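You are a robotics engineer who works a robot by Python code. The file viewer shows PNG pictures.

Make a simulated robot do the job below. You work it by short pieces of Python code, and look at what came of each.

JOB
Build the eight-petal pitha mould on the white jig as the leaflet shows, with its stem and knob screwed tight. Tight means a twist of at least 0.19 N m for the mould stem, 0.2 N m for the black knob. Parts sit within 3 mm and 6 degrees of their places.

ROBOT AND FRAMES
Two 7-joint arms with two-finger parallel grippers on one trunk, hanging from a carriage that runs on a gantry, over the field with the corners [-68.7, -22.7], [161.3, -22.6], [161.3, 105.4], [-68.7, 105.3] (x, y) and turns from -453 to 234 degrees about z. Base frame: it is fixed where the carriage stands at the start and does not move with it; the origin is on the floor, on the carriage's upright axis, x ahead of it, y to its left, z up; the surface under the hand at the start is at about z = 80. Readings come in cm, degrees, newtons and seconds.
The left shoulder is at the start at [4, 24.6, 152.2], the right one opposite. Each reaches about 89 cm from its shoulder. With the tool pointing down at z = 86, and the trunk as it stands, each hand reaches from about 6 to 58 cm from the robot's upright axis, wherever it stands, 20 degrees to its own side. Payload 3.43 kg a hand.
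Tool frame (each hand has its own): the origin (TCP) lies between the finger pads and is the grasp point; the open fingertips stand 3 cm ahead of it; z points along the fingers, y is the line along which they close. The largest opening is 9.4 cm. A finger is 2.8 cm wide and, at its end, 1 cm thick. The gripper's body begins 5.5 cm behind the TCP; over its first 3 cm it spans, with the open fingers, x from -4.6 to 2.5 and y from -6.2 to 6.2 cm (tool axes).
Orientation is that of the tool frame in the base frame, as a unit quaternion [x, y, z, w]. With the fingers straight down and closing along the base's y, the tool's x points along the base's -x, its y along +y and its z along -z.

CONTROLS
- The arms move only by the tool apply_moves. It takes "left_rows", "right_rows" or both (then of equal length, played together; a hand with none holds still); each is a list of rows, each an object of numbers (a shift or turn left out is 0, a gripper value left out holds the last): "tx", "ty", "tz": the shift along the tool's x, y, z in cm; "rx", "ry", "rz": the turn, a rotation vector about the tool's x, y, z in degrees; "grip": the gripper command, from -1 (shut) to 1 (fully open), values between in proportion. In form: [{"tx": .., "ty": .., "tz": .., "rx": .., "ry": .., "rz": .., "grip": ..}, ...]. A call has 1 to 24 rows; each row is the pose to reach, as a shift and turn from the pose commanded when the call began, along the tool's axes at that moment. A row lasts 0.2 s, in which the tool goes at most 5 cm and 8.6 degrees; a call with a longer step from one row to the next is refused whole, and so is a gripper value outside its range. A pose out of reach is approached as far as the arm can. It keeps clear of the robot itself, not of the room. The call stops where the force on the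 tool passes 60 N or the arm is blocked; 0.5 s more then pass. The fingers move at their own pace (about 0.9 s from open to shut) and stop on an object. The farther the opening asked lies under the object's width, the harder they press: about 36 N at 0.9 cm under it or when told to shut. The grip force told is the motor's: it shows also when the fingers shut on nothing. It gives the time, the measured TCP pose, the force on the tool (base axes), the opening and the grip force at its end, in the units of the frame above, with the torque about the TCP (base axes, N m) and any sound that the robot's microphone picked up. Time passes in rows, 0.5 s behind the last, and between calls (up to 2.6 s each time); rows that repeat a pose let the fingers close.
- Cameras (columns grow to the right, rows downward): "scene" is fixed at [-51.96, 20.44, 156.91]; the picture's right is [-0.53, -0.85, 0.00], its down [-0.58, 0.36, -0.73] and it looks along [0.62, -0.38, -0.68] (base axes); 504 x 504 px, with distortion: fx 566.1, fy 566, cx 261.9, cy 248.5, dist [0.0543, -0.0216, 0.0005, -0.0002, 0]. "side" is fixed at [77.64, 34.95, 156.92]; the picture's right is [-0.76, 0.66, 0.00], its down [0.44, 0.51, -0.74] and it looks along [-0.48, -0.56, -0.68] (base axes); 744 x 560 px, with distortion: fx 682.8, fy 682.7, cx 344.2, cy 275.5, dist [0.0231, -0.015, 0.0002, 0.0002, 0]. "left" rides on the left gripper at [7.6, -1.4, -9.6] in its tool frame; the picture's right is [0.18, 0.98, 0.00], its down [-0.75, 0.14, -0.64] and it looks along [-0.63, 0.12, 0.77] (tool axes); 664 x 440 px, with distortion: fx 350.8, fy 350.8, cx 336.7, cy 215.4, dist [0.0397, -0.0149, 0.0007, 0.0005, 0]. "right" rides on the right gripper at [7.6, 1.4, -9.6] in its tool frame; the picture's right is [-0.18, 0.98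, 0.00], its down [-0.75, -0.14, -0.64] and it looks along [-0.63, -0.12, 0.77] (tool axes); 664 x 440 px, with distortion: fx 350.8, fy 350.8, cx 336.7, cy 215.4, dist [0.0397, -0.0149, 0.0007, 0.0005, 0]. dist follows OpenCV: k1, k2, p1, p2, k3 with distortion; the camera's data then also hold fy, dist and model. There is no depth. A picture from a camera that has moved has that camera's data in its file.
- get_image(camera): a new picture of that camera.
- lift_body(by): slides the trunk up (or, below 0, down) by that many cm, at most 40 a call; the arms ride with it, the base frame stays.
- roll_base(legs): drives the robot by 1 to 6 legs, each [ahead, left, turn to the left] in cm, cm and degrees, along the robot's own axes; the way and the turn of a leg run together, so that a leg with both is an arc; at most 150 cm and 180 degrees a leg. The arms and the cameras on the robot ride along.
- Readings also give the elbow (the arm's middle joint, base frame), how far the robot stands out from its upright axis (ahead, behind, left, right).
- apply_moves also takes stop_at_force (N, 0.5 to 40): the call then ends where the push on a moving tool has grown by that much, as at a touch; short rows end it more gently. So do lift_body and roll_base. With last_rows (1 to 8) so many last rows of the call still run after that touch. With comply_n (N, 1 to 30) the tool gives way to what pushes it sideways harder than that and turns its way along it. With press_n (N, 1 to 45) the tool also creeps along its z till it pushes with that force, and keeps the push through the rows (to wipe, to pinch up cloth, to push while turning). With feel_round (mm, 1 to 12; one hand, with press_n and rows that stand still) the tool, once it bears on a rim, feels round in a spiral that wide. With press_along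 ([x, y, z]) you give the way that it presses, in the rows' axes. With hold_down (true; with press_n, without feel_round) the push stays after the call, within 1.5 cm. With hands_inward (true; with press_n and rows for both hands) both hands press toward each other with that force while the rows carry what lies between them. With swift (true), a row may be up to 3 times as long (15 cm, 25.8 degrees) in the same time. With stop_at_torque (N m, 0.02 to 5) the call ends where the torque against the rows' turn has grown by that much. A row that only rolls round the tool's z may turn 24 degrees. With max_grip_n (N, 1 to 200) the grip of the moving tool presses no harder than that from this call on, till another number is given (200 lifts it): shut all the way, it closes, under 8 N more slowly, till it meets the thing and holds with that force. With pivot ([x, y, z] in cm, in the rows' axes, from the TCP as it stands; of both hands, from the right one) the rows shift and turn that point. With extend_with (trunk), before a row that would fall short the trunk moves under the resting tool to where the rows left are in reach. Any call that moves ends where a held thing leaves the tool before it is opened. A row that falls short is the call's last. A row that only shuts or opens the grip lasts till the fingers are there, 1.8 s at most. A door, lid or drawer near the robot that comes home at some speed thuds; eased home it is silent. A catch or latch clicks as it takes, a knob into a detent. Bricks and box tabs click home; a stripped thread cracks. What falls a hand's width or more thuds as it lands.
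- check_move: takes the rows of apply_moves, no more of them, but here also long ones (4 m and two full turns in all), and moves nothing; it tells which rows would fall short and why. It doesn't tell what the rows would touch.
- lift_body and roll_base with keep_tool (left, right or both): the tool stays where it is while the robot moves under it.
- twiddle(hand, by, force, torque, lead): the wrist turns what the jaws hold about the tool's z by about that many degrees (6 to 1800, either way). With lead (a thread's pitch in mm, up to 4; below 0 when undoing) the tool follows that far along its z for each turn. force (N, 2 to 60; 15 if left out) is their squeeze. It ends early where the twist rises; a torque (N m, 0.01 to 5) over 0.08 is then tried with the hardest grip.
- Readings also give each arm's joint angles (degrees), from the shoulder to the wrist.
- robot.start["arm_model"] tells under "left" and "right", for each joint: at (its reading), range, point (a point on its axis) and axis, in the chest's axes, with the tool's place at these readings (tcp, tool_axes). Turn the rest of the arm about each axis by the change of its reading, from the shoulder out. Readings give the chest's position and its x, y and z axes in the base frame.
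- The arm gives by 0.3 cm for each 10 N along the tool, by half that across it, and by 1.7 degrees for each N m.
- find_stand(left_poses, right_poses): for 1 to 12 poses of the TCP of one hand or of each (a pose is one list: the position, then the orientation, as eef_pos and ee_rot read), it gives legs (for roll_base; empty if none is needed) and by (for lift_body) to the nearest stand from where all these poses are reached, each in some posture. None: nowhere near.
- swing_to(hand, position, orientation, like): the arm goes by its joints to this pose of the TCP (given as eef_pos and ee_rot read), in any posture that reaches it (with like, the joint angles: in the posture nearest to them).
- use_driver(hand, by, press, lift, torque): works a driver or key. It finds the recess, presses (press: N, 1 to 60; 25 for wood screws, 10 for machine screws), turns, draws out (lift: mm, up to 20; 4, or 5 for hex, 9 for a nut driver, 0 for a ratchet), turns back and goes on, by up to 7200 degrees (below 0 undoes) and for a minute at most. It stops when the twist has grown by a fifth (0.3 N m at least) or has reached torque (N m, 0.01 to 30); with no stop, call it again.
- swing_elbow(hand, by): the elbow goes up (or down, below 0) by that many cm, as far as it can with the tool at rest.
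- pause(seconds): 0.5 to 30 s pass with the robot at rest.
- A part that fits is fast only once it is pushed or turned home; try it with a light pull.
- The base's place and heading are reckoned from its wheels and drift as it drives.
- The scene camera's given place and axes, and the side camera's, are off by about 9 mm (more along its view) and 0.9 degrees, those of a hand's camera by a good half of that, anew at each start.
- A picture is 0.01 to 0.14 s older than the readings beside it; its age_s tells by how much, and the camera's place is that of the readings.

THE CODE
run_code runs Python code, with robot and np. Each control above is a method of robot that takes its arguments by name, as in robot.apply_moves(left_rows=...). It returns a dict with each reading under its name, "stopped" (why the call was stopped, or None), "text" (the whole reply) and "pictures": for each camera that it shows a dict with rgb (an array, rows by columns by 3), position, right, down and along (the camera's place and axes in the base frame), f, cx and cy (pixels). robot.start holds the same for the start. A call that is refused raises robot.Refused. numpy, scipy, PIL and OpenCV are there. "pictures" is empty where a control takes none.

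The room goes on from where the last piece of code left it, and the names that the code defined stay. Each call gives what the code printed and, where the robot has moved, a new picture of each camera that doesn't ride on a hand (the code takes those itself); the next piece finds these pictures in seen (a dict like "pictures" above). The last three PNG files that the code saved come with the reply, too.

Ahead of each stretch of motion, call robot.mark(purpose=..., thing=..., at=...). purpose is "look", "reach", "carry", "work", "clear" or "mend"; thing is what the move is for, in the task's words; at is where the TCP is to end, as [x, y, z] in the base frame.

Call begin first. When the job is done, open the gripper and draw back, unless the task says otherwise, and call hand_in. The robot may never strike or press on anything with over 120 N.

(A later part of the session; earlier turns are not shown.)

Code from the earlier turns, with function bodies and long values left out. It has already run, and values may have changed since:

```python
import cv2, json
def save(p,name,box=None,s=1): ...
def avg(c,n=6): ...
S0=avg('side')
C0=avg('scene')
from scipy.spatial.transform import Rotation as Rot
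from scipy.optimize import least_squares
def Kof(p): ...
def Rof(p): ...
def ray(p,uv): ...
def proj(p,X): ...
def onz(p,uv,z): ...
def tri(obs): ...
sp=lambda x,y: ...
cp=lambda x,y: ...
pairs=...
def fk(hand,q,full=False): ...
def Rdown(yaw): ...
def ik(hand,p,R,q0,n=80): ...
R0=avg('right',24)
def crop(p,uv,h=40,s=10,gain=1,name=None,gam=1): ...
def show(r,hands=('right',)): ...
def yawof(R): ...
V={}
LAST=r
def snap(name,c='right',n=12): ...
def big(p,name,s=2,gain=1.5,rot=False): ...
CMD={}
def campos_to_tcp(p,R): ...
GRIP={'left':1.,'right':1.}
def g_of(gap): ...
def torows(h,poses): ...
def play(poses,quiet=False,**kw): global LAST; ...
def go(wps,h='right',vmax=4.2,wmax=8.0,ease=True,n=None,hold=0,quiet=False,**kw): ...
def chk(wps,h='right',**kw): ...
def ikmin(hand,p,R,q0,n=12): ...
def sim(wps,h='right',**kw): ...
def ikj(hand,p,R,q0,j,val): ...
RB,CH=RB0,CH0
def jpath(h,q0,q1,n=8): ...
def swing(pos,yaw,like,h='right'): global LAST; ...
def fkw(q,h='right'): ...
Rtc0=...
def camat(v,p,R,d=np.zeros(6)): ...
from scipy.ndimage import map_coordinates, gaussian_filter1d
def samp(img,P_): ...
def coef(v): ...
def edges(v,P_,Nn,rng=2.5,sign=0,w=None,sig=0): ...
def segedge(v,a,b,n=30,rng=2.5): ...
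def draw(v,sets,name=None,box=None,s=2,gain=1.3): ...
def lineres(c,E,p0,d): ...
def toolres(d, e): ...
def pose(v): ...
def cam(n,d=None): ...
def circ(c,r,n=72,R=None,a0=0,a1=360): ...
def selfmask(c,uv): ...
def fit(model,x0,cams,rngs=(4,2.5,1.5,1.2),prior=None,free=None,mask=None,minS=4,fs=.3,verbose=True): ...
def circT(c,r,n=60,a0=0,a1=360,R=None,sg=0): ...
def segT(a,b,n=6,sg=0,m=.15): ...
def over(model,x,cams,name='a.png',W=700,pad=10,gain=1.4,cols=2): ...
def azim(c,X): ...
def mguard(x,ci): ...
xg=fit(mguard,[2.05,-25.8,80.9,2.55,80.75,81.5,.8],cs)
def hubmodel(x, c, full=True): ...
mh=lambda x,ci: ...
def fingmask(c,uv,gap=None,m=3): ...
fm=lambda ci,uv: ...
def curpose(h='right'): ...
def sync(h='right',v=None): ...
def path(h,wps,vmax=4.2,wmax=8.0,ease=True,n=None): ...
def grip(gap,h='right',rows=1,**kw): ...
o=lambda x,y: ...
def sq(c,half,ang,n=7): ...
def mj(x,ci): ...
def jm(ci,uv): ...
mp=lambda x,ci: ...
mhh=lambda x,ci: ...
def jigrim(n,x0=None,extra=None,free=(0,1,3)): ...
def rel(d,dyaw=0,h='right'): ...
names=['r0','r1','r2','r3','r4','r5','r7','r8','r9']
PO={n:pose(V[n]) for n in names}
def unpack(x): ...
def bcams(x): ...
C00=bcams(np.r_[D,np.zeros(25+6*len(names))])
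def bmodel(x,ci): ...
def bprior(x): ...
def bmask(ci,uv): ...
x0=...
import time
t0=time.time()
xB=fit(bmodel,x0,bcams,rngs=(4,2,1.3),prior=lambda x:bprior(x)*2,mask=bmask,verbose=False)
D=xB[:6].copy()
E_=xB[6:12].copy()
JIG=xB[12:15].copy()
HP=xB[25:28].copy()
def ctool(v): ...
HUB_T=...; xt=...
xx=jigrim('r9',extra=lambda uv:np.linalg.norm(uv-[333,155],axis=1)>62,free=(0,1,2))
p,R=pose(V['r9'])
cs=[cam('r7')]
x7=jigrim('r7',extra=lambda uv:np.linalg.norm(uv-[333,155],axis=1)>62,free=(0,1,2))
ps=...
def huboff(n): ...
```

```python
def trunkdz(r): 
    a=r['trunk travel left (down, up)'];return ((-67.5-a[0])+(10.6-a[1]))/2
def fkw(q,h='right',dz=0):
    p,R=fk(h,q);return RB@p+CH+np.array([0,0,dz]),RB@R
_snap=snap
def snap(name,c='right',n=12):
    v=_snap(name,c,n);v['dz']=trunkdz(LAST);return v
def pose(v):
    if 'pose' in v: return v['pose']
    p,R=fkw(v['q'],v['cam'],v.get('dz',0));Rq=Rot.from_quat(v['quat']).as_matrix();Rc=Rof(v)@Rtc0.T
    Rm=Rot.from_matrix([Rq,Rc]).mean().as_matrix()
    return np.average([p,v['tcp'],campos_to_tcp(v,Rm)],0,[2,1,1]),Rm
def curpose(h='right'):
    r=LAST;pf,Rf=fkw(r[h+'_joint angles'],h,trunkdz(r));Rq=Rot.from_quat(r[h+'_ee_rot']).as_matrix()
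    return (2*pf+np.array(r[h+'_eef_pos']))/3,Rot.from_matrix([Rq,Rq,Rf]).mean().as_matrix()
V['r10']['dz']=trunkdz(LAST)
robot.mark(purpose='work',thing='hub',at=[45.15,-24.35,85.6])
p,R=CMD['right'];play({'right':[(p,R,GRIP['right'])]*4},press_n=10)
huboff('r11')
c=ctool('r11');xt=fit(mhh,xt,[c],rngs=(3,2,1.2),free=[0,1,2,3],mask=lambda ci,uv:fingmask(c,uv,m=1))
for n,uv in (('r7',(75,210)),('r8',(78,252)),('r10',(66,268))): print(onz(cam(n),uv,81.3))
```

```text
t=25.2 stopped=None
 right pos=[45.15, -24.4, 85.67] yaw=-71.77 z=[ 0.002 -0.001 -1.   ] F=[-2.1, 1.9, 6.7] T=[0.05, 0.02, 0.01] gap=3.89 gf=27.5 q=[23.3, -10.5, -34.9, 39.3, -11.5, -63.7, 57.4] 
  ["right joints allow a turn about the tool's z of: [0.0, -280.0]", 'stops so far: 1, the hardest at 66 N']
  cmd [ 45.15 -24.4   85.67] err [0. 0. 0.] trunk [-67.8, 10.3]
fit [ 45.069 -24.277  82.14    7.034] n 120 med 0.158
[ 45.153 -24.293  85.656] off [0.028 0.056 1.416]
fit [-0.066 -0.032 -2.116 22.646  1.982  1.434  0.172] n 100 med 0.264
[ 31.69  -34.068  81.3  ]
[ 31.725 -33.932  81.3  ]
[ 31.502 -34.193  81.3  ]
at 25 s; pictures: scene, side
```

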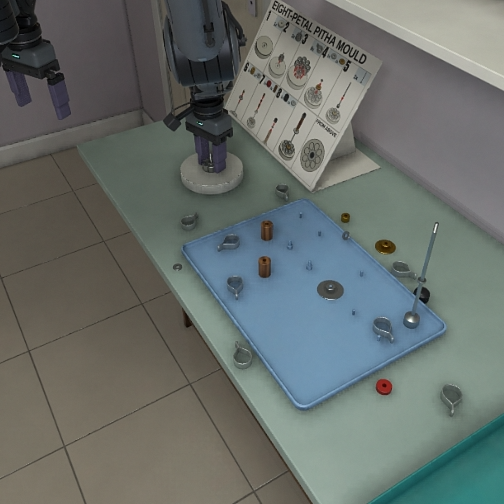

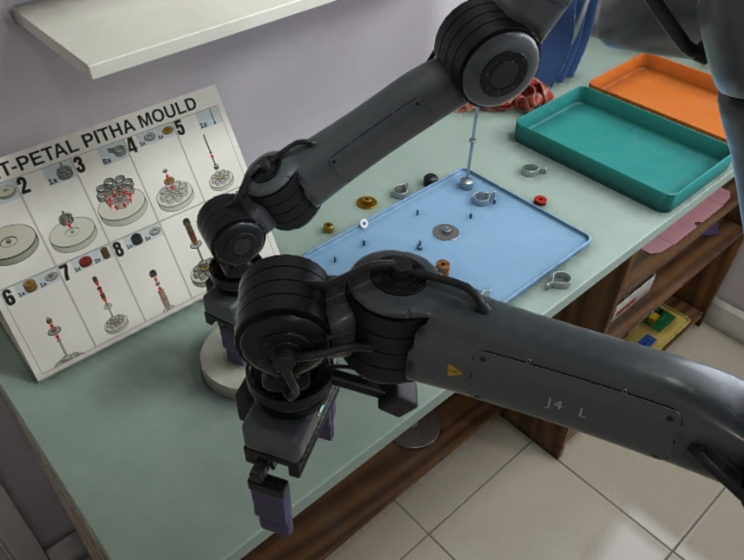

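```python
# register scene/side cameras to the present frame with points seen by the hand camera
def zc(n,uv,z): return onz(cam(n),uv,z)
W={'guard':zc('r1',(258,56.5),81.45),'cap':zc('r1',(267.5,214),81.0),'red':zc('r5',(133,252),80.9),'jig':np.array([45.09,-24.33,82.3]),'w2':zc('r1',(330,191.5),80.8),'ferr':zc('r1',(361,228.5),81.2)}
print(W);print(tri([(cam('r2'),(104,182.5)),(cam('r5'),(133,252)),(cam('r3'),(59.5,198))]))
ob={'guard':(cp(682,587),sp(746,393)),'cap':(cp(903,414),sp(428,275)),'red':(cp(897,982),sp(1123,276)),'jig':(cp(206,107),(249.5,350)),'w2':(cp(745,383),sp(417,373))}
def mvcam(c,d):
    q=dict(c);R=Rof(c)@Rot.from_rotvec(d[3:],degrees=True).as_matrix();q['position']=c['position']+d[:3];q['right'],q['down'],q['along']=R.T;return q
DF={}
for i,(nm,c) in enumerate((('scene',C0),('side',S0))):
    s=least_squares(lambda d:np.r_[np.concatenate([proj(mvcam(c,d),W[k])-ob[k][i] for k in ob])/.5,d[:3]/1.,d[3:]/1.],np.zeros(6));DF[nm]=s.x;print(s.x,s.fun[:10]*.5)
CS,SS=mvcam(C0,DF['scene']),mvcam(S0,DF['side'])
for k,(a,b) in pairs.items(): print(k,tri([(SS,sp(*a)),(CS,cp(*b))]))
PET={}
for k,(a,b,a2,b2) in {'p1':((488,192),(510,222),(94,597),(163,576)),'p2':((110,320),(146,298),(456,914),(374,901)),'p3':((289,395),(237,426),(566,707),(630,748)),'p4':((300,564),(308,613),(843,654),(916,642)),'p5':((332,866),(307,812),(1209,589),(1148,617)),'p6':((888,733),(929,793),(886,267),(938,250)),'p7':((959,503),(1021,539),(560,240),(587,210)),'p8':((1166,1009),(1170,1083),(1077,153),(1142,153))}.items():
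    c_,e1=tri([(CS,cp(*a)),(SS,sp(*a2))]);t_,e2=tri([(CS,cp(*b)),(SS,sp(*b2))])
    PET[k]=np.r_[c_,np.degrees(np.arctan2(*(t_-c_)[1::-1]))];print(k,PET[k],t_,np.linalg.norm(t_-c_).round(2),np.round(e1[0],2),np.round(e2[0],2))
save(np.vstack([np.hstack([crop(V['r8'],(66,245),58,6,1.5),crop(V['r2'],(587,128),58,6,1.5)]),np.hstack([crop(V['r1'],(90,30),58,6,1.5),crop(V['r4'],(80,280),58,6,1.5)])]),'a.png')
```

```text
{'guard': array([  2.081, -25.734,  81.45 ]), 'cap': array([  6.235, -41.975,  81.   ]), 'red': array([-18.26 , -20.527,  80.9  ]), 'jig': array([ 45.09, -24.33,  82.3 ]), 'w2': array([ 11.908, -36.886,  80.8  ]), 'ferr': array([ 16.875, -40.419,  81.2  ])}
(array([-18.542, -20.874,  80.615]), [np.float64(0.06528137277647121), np.float64(0.04925743244295491), np.float64(0.04686361575422236)])
[ 1.497  0.447 -1.058 -0.058 -0.21   0.017] [ 0.752  0.04  -0.208 -0.636 -0.61  -0.022 -0.226  0.113  0.312  0.538]
[-0.355 -0.541  0.351 -0.199 -0.278 -0.   ] [-0.103 -0.047  0.364 -0.473  0.579 -0.006  0.421 -0.343 -1.329  0.903]
hubtop (array([ -2.705, -13.501,  84.629]), [np.float64(0.021933822200610003), np.float64(0.021933822200618614)])
woodA (array([ 20.271, -23.504,  84.051]), [np.float64(0.04369808119795725), np.float64(0.043698081197935765)])
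woodB (array([ 11.852, -17.728,  84.128]), [np.float64(0.022975058457327148), np.float64(0.022975058457333077)])
guard (array([  2.141, -25.633,  81.498]), [np.float64(0.03237087149226573), np.float64(0.03237087149225891)])
cap (array([  6.224, -42.068,  80.814]), [np.float64(0.01850676455445876), np.float64(0.018506764554448864)])
red (array([-18.276, -20.652,  80.82 ]), [np.float64(0.002695270726859829), np.float64(0.0026952707268467057)])
wash1 (array([22.374, -4.905, 80.116]), [np.float64(0.05853290956821961), np.float64(0.05853290956820957)])
wash2 (array([ 11.802, -36.671,  81.102]), [np.float64(0.021821965456838927), np.float64(0.021821965456843777)])
knob (array([ -7.468, -38.692,  80.773]), [np.float64(0.024267201835974923), np.float64(0.024267201835977418)])
collar (array([-10.905, -32.71 ,  90.98 ]), [np.float64(0.03405662217963914), np.float64(0.034056622179626475)])
bell (array([-11.024, -32.759,  81.433]), [np.float64(0.02737646094414804), np.float64(0.027376460944129922)])
p1 [ 31.6   -34.449  81.009 167.706] [ 28.63  -33.802  81.02 ] 3.04 0.03 0.19
p2 [ 32.154 -11.947  81.533 -62.359] [ 33.6   -14.709  80.823] 3.2 0.05 0.03
p3 [ 22.069 -16.655  81.917  97.896] [ 21.64  -13.561  81.742] 3.13 0.07 0.04
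p4 [ 11.862 -11.494  82.05  155.386] [  9.087 -10.222  82.005] 3.05 0.04 0.15
p5 [ -2.72   -4.653  81.488 -11.809] [ 0.295 -5.283 81.262] 3.09 0.03 0.04
p6 [ -9.325 -27.623  81.855 171.075] [-12.473 -27.128  81.614] 3.2 0.06 0.07
p7 [  -0.135  -39.83    81.152 -158.883] [ -3.145 -40.993  80.829] 3.24 0.08 0.03
p8 [-24.538 -28.318  81.082 136.984] [-26.862 -26.15   81.132] 3.18 0.02 0.0
at 25 s; pictures: a.png
```

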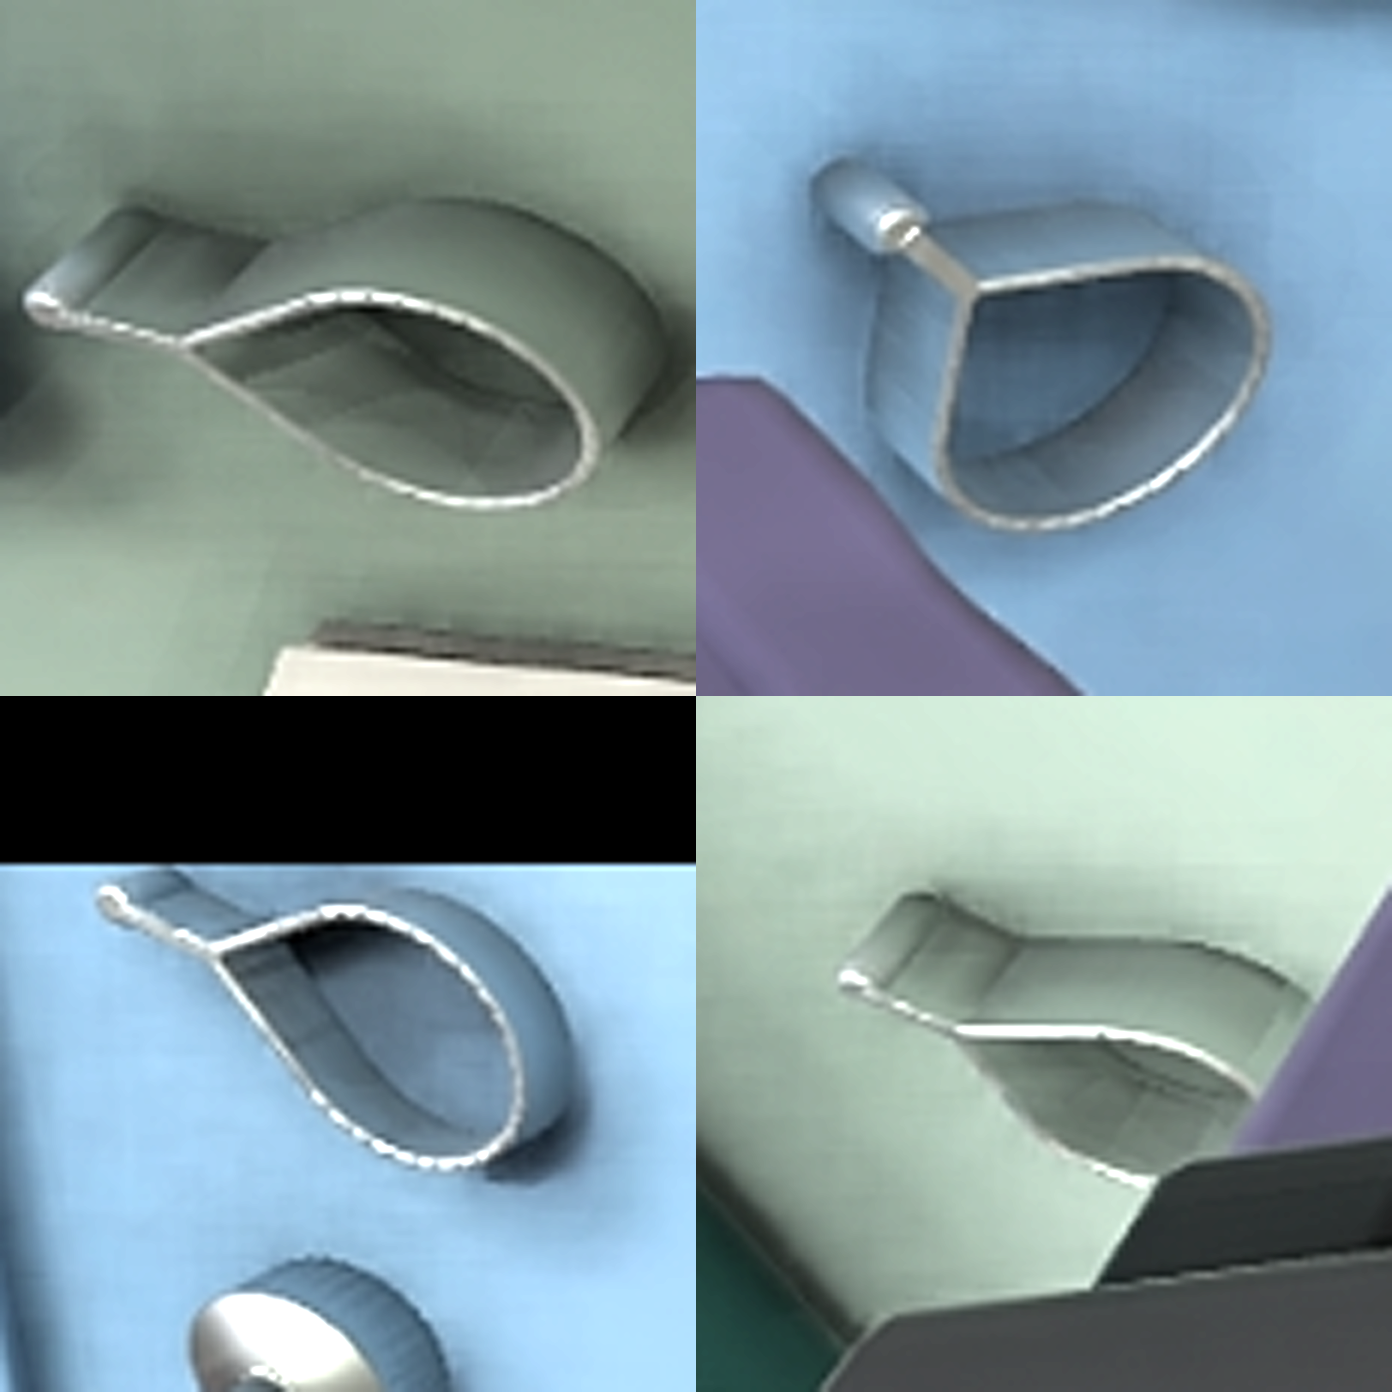

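```python
def ridges(v,P_,Nn,rng=2.5,wd=1.3):
    t=np.arange(-rng,rng+.01,.1);T_=np.c_[-Nn[:,1],Nn[:,0]][:,None,:]
    def I(off):
        S=P_[:,None,:]+(t+off)[None,:,None]*Nn[:,None,:]
        return ((samp(coef(v),S)*2+samp(coef(v),S+1.*T_)+samp(coef(v),S-1.*T_))/4)@np.array([.5,.3,.2])
    c0=(I(-.4)+I(0)+I(.4))/3;a=I(-wd-.7);b=I(wd+.7)
    g=.5*(c0-np.maximum(a,b))+.5*(c0-(a+b)/2)
    i=g.argmax(1);k=np.arange(len(i));ok=(i>0)&(i<len(t)-1)
    return P_+Nn*t[i][:,None],np.where(ok,g[k,i],0)
_edges=edges
def edges(v,P_,Nn,rng=2.5,sign=0,w=None,sig=0):
    if sign=='r': return ridges(v,P_,Nn,rng)
    return _edges(v,P_,Nn,rng,sign,w,sig)
PG=np.array([1.41,2.0,3.1])   # ring centre-line radius, apex, bead centre
def petR(az,pitch=0,roll=0): return Rot.from_euler('ZYX',[az,pitch,roll],degrees=True).as_matrix()
def petmodel(x,g=None):
    r,a,L=PG if g is None else g;c=np.array(x[:3]);R=petR(*x[3:6]) if len(x)>=6 else petR(x[3]);b=np.degrees(np.arccos(r/a))
    W_=lambda u,w:c+R@np.array([u,w,0]);t=np.radians(b)
    o=[circT(c,r,48,b,360-b,R,'r'),segT(W_(r*np.cos(t),r*np.sin(t)),W_(a,0),8,'r',.1),segT(W_(r*np.cos(t),-r*np.sin(t)),W_(a,0),8,'r',.1),segT(W_(a+.1,0),W_(L-.2,0),8,'r',.08)]
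    return o
def petscore(c,x,mask):
    m=petmodel(x);X=np.vstack([k[0] for k in m]);T=np.vstack([k[1] for k in m]);P_=proj(c,X);Q=proj(c,X+.01*T)-P_;Q/=np.linalg.norm(Q,axis=1)[:,None];Nn=np.c_[-Q[:,1],Q[:,0]]
    G=c['gray'];f=lambda S:map_coordinates(G,[S[:,1],S[:,0]],order=1,mode='nearest')
    c0=f(P_);s=np.clip(c0-.5*(f(P_+2.5*Nn)+f(P_-2.5*Nn)),-15,25);return (s*mask).sum()
def findpet(c,x0,span=.6,dang=10,mask=None):
    c['gray']=cv2.GaussianBlur((c['f32']@np.array([.5,.3,.2])).astype(np.float32),(0,0),.8)
    P_=proj(c,np.vstack([k[0] for k in petmodel(x0)]));mk=fingmask(c,P_,m=1)&selfmask(c,P_)
    best=(-1e9,None)
    for da in np.arange(-dang,dang+.1,2.5):
        for dx in np.arange(-span,span+.01,.07):
            for dy in np.arange(-span,span+.01,.07):
                x=np.array(x0,float);x[0]+=dx;x[1]+=dy;x[3]+=da;s=petscore(c,x,mk)
                if s>best[0]:best=(s,x)
    return best[1]
sync('right','r11')
robot.mark(purpose='clear',thing='hub',at=[45.15,-24.3,90])
grip(5.0)
robot.mark(purpose='reach',thing='petal',at=[31.6,-34.3,86])
wp=[((45.15,-24.3,89.0),None,5.0),((43.5,-25.5,90.3),-64),((33,-33.3,89),-16),((31.6,-34.3,86.0),-12.3)]
chk(wp,vmax=[2,3,4,2.5])
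go(wp,vmax=[2,3,4,2.5])
v=snap('p1a');big(v,'r.png',gain=1.2);c=cam('p1a')
x=findpet(c,[31.6,-34.3,81.35,167.7]);print(x)
mpet=lambda x,ci:petmodel(x)
x=fit(mpet,x,[c],rngs=(2.5,1.5),free=[0,1,3],mask=lambda ci,uv:fingmask(c,uv,m=1));over(mpet,x,[c],W=1000,pad=25)
```

```text
t=26.3 stopped=None
 right pos=[45.15, -24.39, 85.68] yaw=-71.77 z=[ 0.002 -0.001 -1.   ] F=[0.2, 0.2, -0.1] T=[0.01, 0.0, 0.02] gap=5.0 gf=0.1 q=[23.2, -10.4, -34.9, 39.6, -11.5, -63.7, 57.4] 
  ["right joints allow a turn about the tool's z of: [0.0, -290.0]", 'stops so far: 1, the hardest at 66 N']
  cmd [ 45.153 -24.293  85.656] err [-0.003 -0.097  0.024] trunk [-67.7, 10.4]
12 every row is in reach
t=29.1 stopped=None
 right pos=[31.6, -34.4, 85.82] yaw=-12.40 z=[ 0.  0. -1.] F=[0.0, 0.6, -0.2] T=[-0.01, 0.0, 0.01] gap=5.0 gf=0.1 q=[24.2, 9.6, -33.8, 49.1, -41.7, -58.0, 17.6] 
  ["right joints allow a turn about the tool's z of: [160.0, -280.0]", 'stops so far: 1, the hardest at 66 N']
  cmd [ 31.6 -34.3  86. ] err [ 0.   -0.1  -0.18] trunk [-67.7, 10.4]
[ 31.49 -34.34  81.35 165.2 ]
fit [ 31.473 -34.327  81.35  167.013] n 70 med 0.184
at 29 s; pictures: scene, side, r.png, a.png
```

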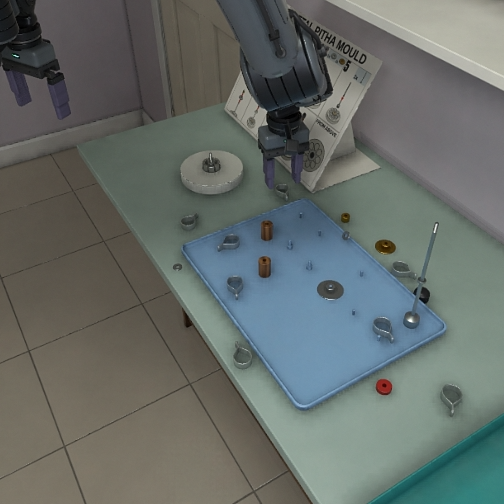

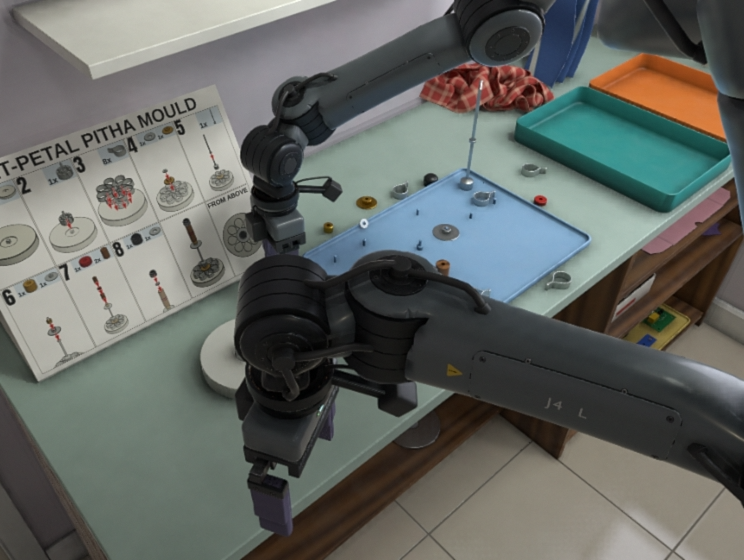

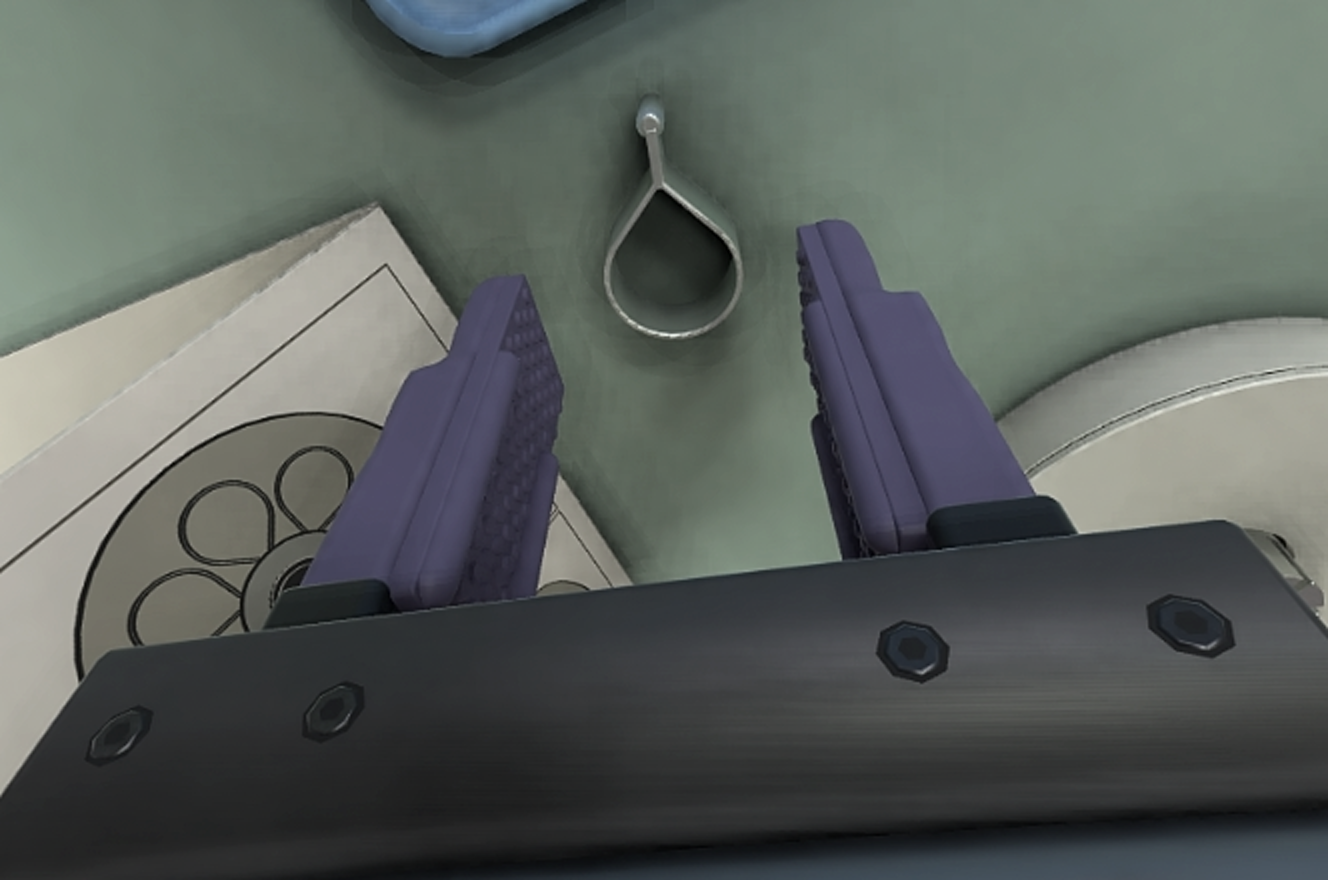

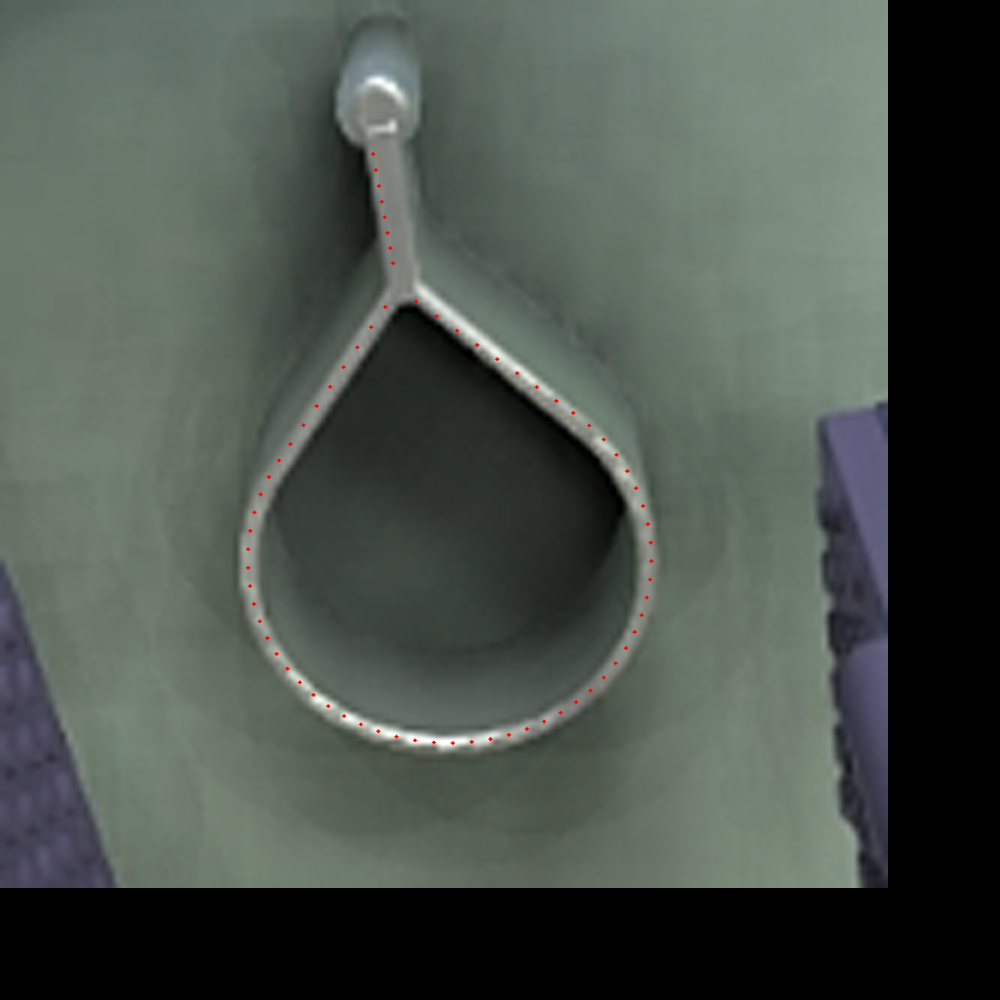

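```python
def band(v,P_,Nn,rng,w):
    t=np.arange(-rng,rng+.01,.1);T_=np.c_[-Nn[:,1],Nn[:,0]][:,None,:];w=np.maximum(w,.9)[:,None]
    def I(off):
        S=P_[:,None,:]+(t[None,:]+off)[:,:,None]*Nn[:,None,:]
        return ((samp(coef(v),S)*2+samp(coef(v),S+1.*T_)+samp(coef(v),S-1.*T_))/4)@np.array([.5,.3,.2])
    a=I(-w+.7)-I(-w-.7);b=I(w-.7)-I(w+.7);sq_=lambda z:np.sign(z)*np.sqrt(np.abs(z))
    g=sq_(a)+sq_(b);i=g.argmax(1);k=np.arange(len(i));ok=(i>0)&(i<len(t)-1)
    return P_+Nn*t[i][:,None],np.where(ok&(np.minimum(a,b)[k,i]>1.5),(a+b)[k,i]/2,0)
def fit(model,x0,cams,rngs=(4,2.5,1.5,1.2),prior=None,free=None,mask=None,minS=4,fs=.3,verbose=True):
    x=np.array(x0,float);free=np.arange(len(x)) if free is None else np.array(free)
    getc=cams if callable(cams) else (lambda x:cams)
    for rng in rngs:
        obs=[]
        for ci,c in enumerate(getc(x)):
            o=[]
            for X,T,sg in model(x,ci):
                P_=proj(c,X);Q=proj(c,X+.01*T)-P_;Q/=np.linalg.norm(Q,axis=1)[:,None]+1e-12;Nn=np.c_[-Q[:,1],Q[:,0]]
                if isinstance(sg,tuple):
                    B=np.cross(T,[0,0,1.]);w=np.abs(((proj(c,X+sg[1]*B)-P_)*Nn).sum(1));E,s=band(c,P_,Nn,rng,w)
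                else: E,s=edges(c,P_,Nn,rng,sg)
                ok=(s>minS)
                if c.get('cam')=='right': ok&=selfmask(c,P_)
                if mask: ok&=mask(ci,P_)
                o.append((E,Nn,ok))
            obs.append([np.concatenate([k[j] for k in o]) for j in range(3)])
        def f(z):
            y=x.copy();y[free]=z;o=[]
            for ci,c in enumerate(getc(y)):
                E,Nn,ok=obs[ci];X=np.vstack([k[0] for k in model(y,ci)]);o.append(((proj(c,X)-E)*Nn).sum(1)[ok])
            if prior: o.append(np.array(prior(y))*fs)
            return np.concatenate(o)
        s=least_squares(f,x[free],loss='cauchy',f_scale=fs,max_nfev=30);x[free]=s.x
    if verbose: print('fit',x,'n',len(s.fun),'med',np.median(np.abs(s.fun)).round(3))
    fit.obs=obs;fit.res=s.fun;fit.cost=s.cost
    return x
def petmodel(x,g=None):
    r,a,L=PG if g is None else g;c=np.array(x[:3]);R=petR(*x[3:6]) if len(x)>=6 else petR(x[3]);b=np.degrees(np.arccos(r/a))
    W_=lambda u,w:c+R@np.array([u,w,0]);t=np.radians(b);s1=('b',.055)
    return [circT(c,r,48,b,360-b,R,s1),segT(W_(r*np.cos(t),r*np.sin(t)),W_(a,0),8,s1,.12),segT(W_(r*np.cos(t),-r*np.sin(t)),W_(a,0),8,s1,.12),segT(W_(a+.2,0),W_(L-.25,0),12,('b',.1),.02)]
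cs=[cam(n) for n in('p1a','r7','r8')]
def m3(x,ci): 
    o=np.zeros(3) if ci==0 else np.r_[x[5+2*ci:7+2*ci],0]*0
    return petmodel(np.r_[x[:3]+o,x[3]],x[4:7])
x3=fit(m3,np.r_[x,PG],cs,rngs=(3,2,1.5),free=[0,1,2,3,4,5],mask=lambda ci,uv:fingmask(cs[ci],uv,m=1));over(m3,x3,cs,pad=12)
c=cs[0];P_=np.vstack([proj(c,k[0]) for k in petmodel(x)]);m=((P_.min(0)+P_.max(0))/2).round();h=int((P_.max(0)-P_.min(0)).max()/2+25);s=int(1000/(2*h))
b=onz(c,(m[0]-h+380/s-.5,m[1]-h+104/s-.5),x3[2]);print(petR(x3[3]).T@(b-x3[:3]))
print('bead dia',np.linalg.norm(onz(c,(m[0]-h+336/s-.5,m[1]-h+102/s-.5),x3[2]-.15)-onz(c,(m[0]-h+421/s-.5,m[1]-h+102/s-.5),x3[2]-.15)))
for z in (79.9,80,80.1): print(z,petR(x3[3]).T@(onz(c,(m[0]-h+440/s-.5,m[1]-h+652/s-.5),z)-x3[:3]))
```

```text
fit [ 31.558 -34.363  81.125 165.686   1.403   2.048   3.1  ] n 203 med 0.355
[ 3.143 -0.022  0.   ]
bead dia 0.5272511745751268
79.9 [-1.348  0.269 -1.225]
80 [-1.292  0.26  -1.125]
80.1 [-1.236  0.252 -1.025]
at 29 s; pictures: a.png
```

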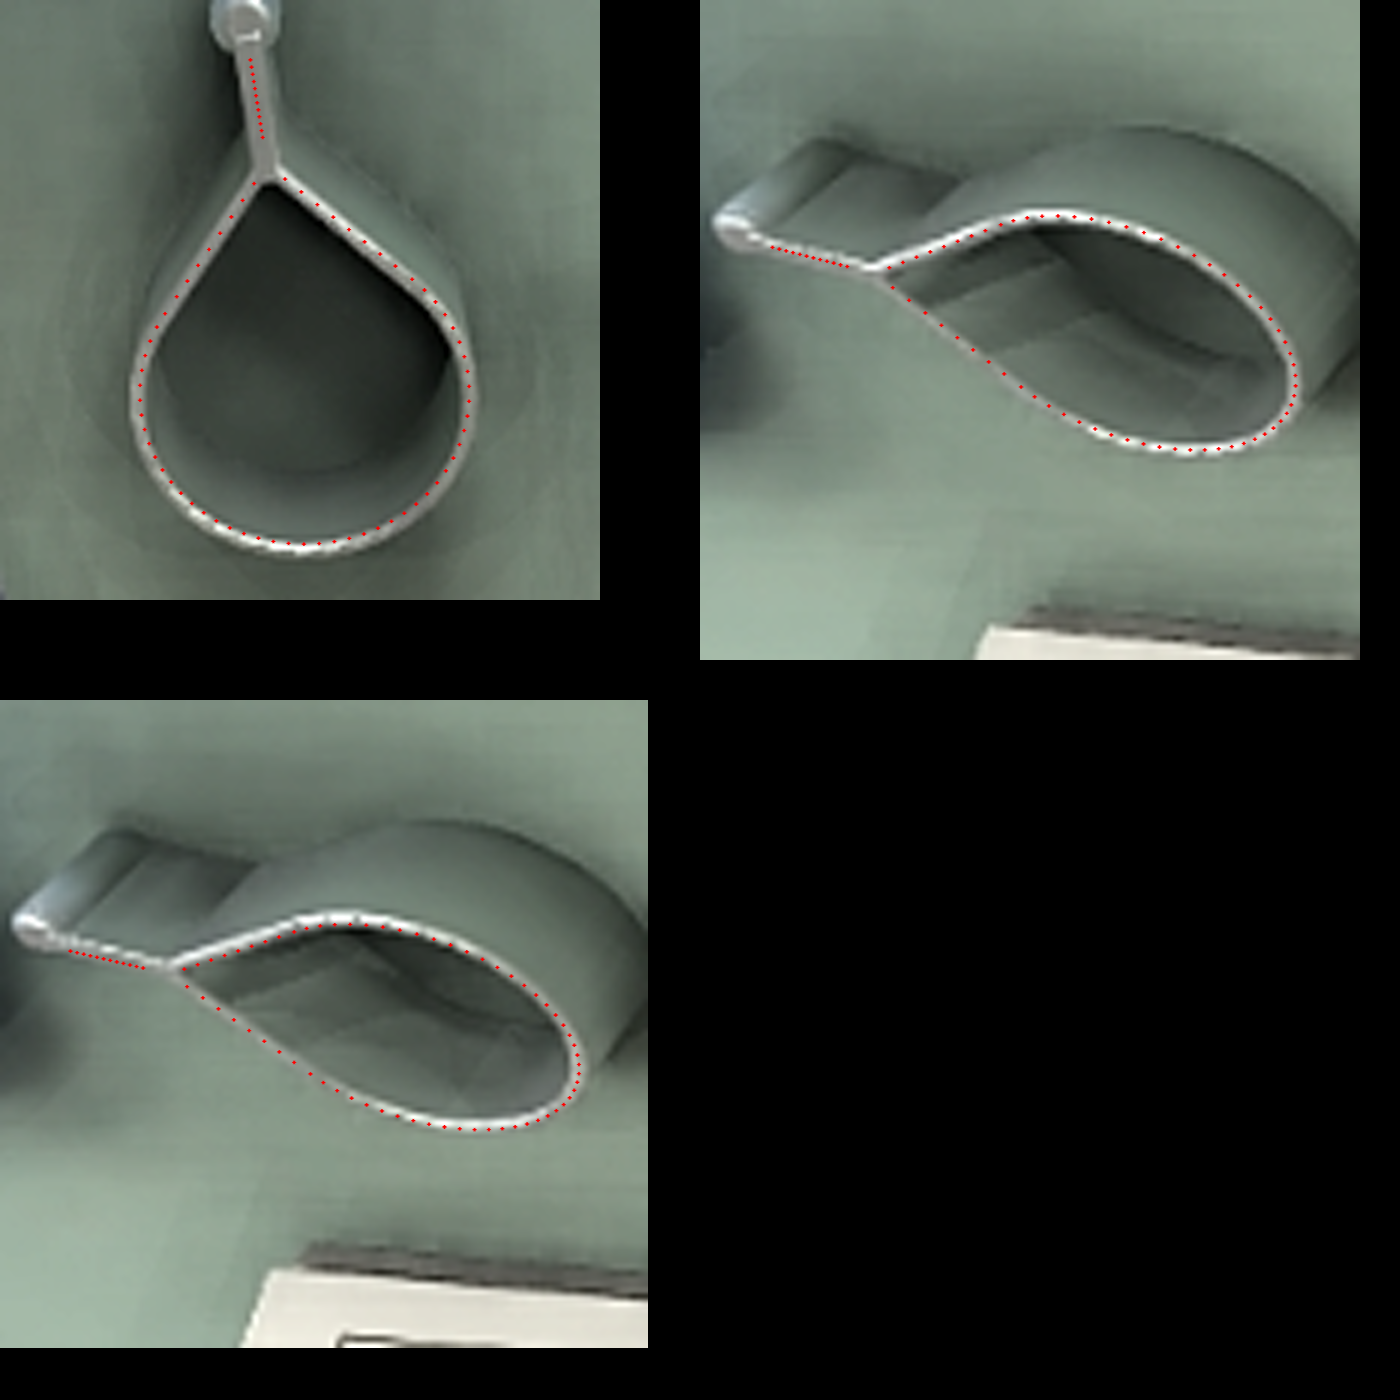

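```python
c=cs[0];m1=lambda x,ci:petmodel(x[:4],x[4:7])
x1=fit(m1,np.r_[x3[:2],81.17,x3[3:]],[c],rngs=(2,1.5),free=[0,1,3,4,5],mask=lambda ci,uv:fingmask(c,uv,m=1))
b=onz(c,(m[0]-h+380/s-.5,m[1]-h+104/s-.5),x1[2]);bb=petR(x1[3]).T@(b-x1[:3]);print(bb)
PG=np.array([x1[4],x1[5],bb[0]])
def hold_err(n): return CMD['right'][0]-pose(V[n])[0]
sync('right','p1a')
robot.mark(purpose='reach',thing='petal',at=[float(x1[0]),float(x1[1]),83.35])
go([((x1[0],x1[1],83.35),x1[3]-180,4.2)],vmax=.5,ease=False,stop_at_force=5)
if not LAST['stopped']:
    grip(0,max_grip_n=22)
    v=snap('p1b');c=cam('p1b');big(v,'r.png',gain=1.2)
    xg1=fit(mpet,x1[:4],[c],rngs=(4,2.5,1.5),free=[0,1,2,3],mask=lambda ci,uv:fingmask(c,uv,m=0));over(mpet,xg1,[c],W=1000,pad=25)
    p,R=pose(v);print(p,R.T@(xg1[:3]-p),xg1[3]-yawof(R))
```

```text
fit [ 31.577 -34.378  81.17  165.438   1.412   2.09    3.1  ] n 76 med 0.097
[ 3.177 -0.022  0.   ]
t=30.5 stopped=None
 right pos=[31.72, -34.34, 83.44] yaw=-14.36 z=[-0.002  0.002 -1.   ] F=[-0.7, 1.2, 0.5] T=[0.0, 0.01, 0.02] gap=4.2 gf=0.0 q=[26.0, 7.4, -35.7, 41.4, -36.3, -53.7, 15.1] 
  ["right joints allow a turn about the tool's z of: [150.0, -280.0]", 'stops so far: 1, the hardest at 66 N']
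  cmd [ 31.577 -34.378  83.35 ] err [0.143 0.038 0.09 ] trunk [-67.7, 10.4]
t=31.7 stopped=None
 right pos=[31.7, -34.39, 83.44] yaw=-14.36 z=[-0.002  0.    -1.   ] F=[-0.1, 0.0, 0.2] T=[0.0, 0.02, -0.02] gap=2.92 gf=18.8 q=[26.0, 7.4, -35.7, 41.4, -36.2, -53.7, 15.0] 
  ["right joints allow a turn about the tool's z of: [150.0, -280.0]", 'stops so far: 1, the hardest at 66 N']
  cmd [ 31.577 -34.378  83.35 ] err [ 0.123 -0.012  0.09 ] trunk [-67.7, 10.4]
fit [ 31.618 -34.332  81.122 165.54 ] n 59 med 0.125
[ 31.706 -34.32   83.399] [ 0.08  -0.032  2.277] 179.94693160545538
at 32 s; pictures: scene, side, r.png, a.png
```

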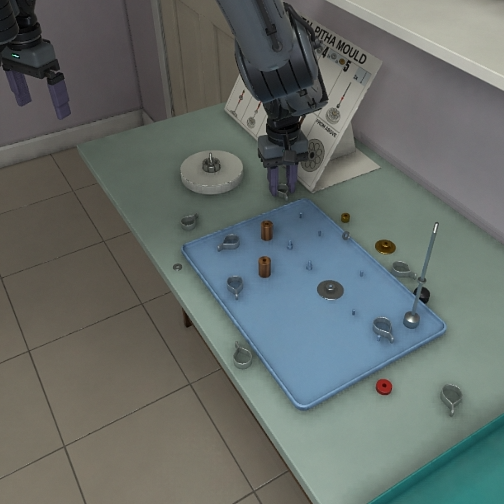

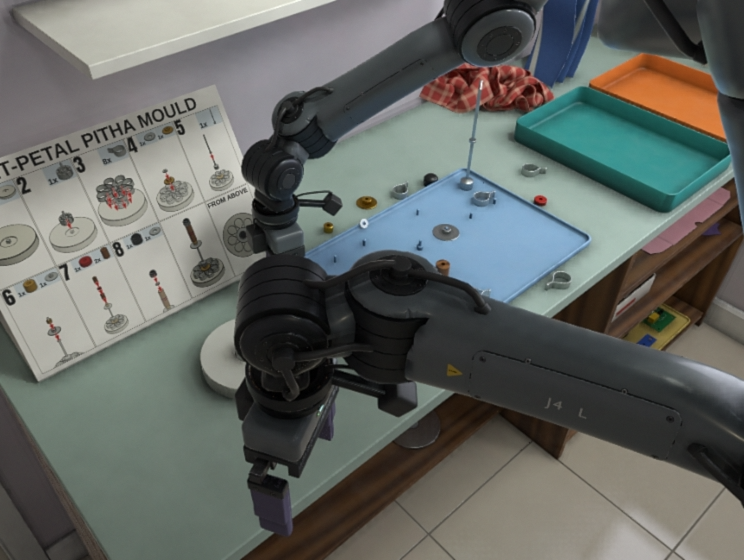

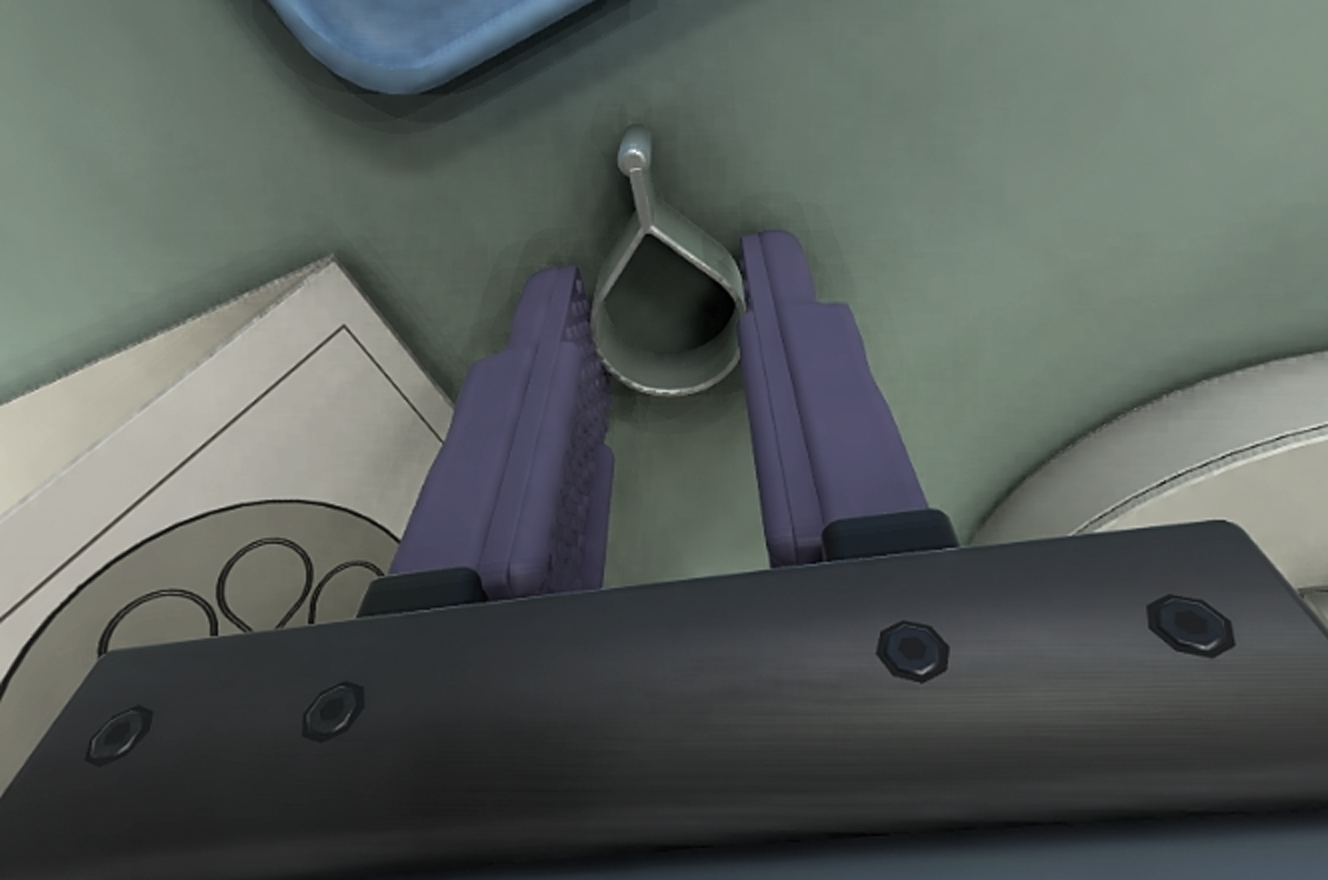

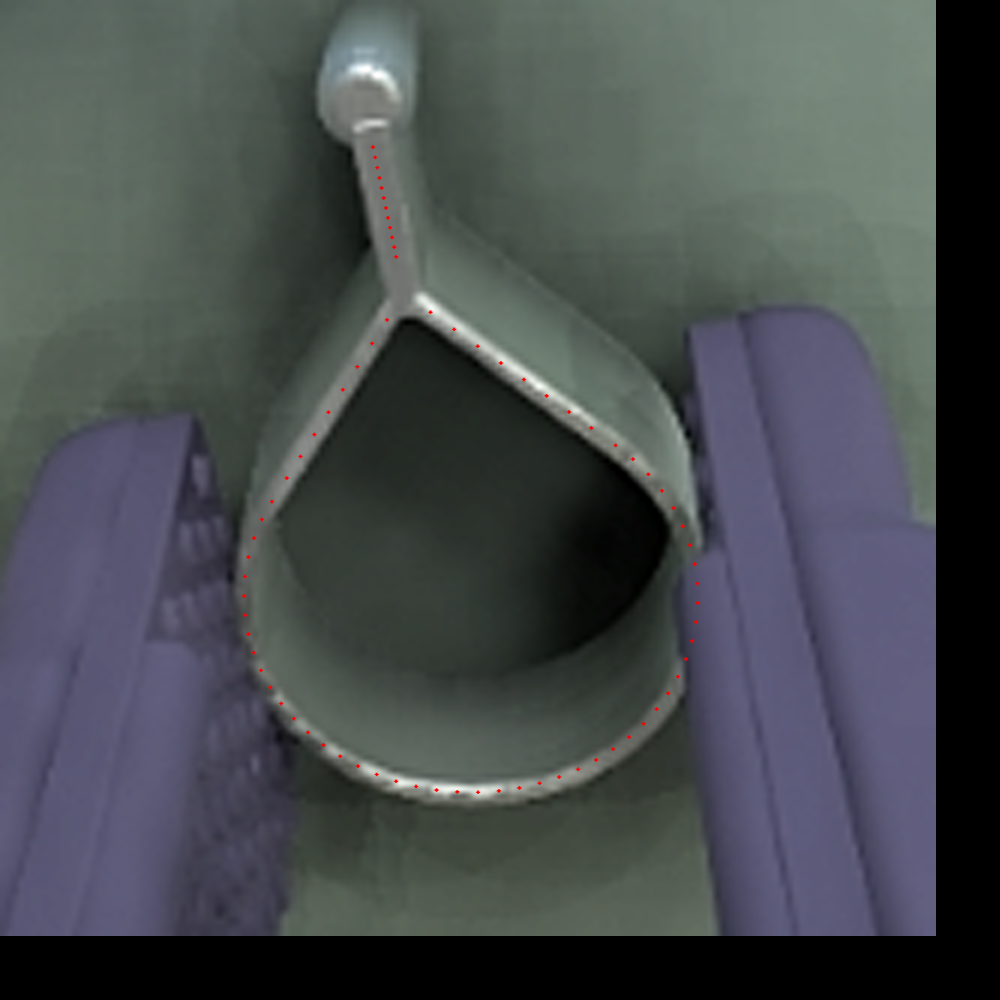

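```python
HUB=np.array([45.09,-24.31,83.47,-4.1]);RB_=1.10
def inhand(n,x):
    p,R=pose(V[n]);return R.T@(x[:3]-p),R.T@petR(*x[3:6]) if len(x)>=6 else R.T@petR(x[3])
def tool_for(IH,phi,ztop,hub=None):
    hub=HUB if hub is None else hub
    Rp=petR(phi+180);R=Rp@IH[1].T;u=np.array([np.cos(np.radians(phi)),np.sin(np.radians(phi)),0])
    c_=np.r_[hub[:2],ztop]+u*(RB_+PG[2]);return c_-R@IH[0],R
IH=inhand('p1b',xg1);IH=(IH[0]*[1,1,0]+[0,0,2.26],IH[1])
t,R=tool_for(IH,HUB[3],HUB[2]+1.2+.35);print(t,yawof(R))
sync('right','p1b');p0=CMD['right'][0]
wp=[(p0+[.3,.2,3.5],None),((36,-31.5,89.3),-12),(t+[-1.5,-1.2,2.6],R),(t+[0,0,1.2],R),(t,R)]
vm=[2.2,3.5,4.2,2,1.2];chk(wp,vmax=vm)
robot.mark(purpose='carry',thing='petal',at=[float(a) for a in t-[0,0,1.7]])
go(wp,vmax=vm)
v=snap('p1c');c=cam('p1c');big(v,'r.png',gain=1.2)
crop(v,(322,85),85,6,1.6,'a.png');
```

```text
[ 49.44  -24.588  87.28 ] -4.046931605455381
10 every row is in reach
t=34.1 stopped=None
 right pos=[49.43, -24.8, 87.5] yaw=-4.24 z=[ 0.  0. -1.] F=[0.1, 0.1, 0.3] T=[0.0, -0.04, -0.02] gap=2.92 gf=21.5 q=[37.9, -17.5, -42.1, 17.2, -23.7, -54.1, 6.4] 
  ["right joints allow a turn about the tool's z of: [10.0, 0.0]", 'stops so far: 1, the hardest at 66 N']
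  cmd [ 49.44  -24.588  87.28 ] err [-0.01  -0.212  0.22 ] trunk [-67.7, 10.4]
at 34 s; pictures: scene, side, r.png, a.png
```

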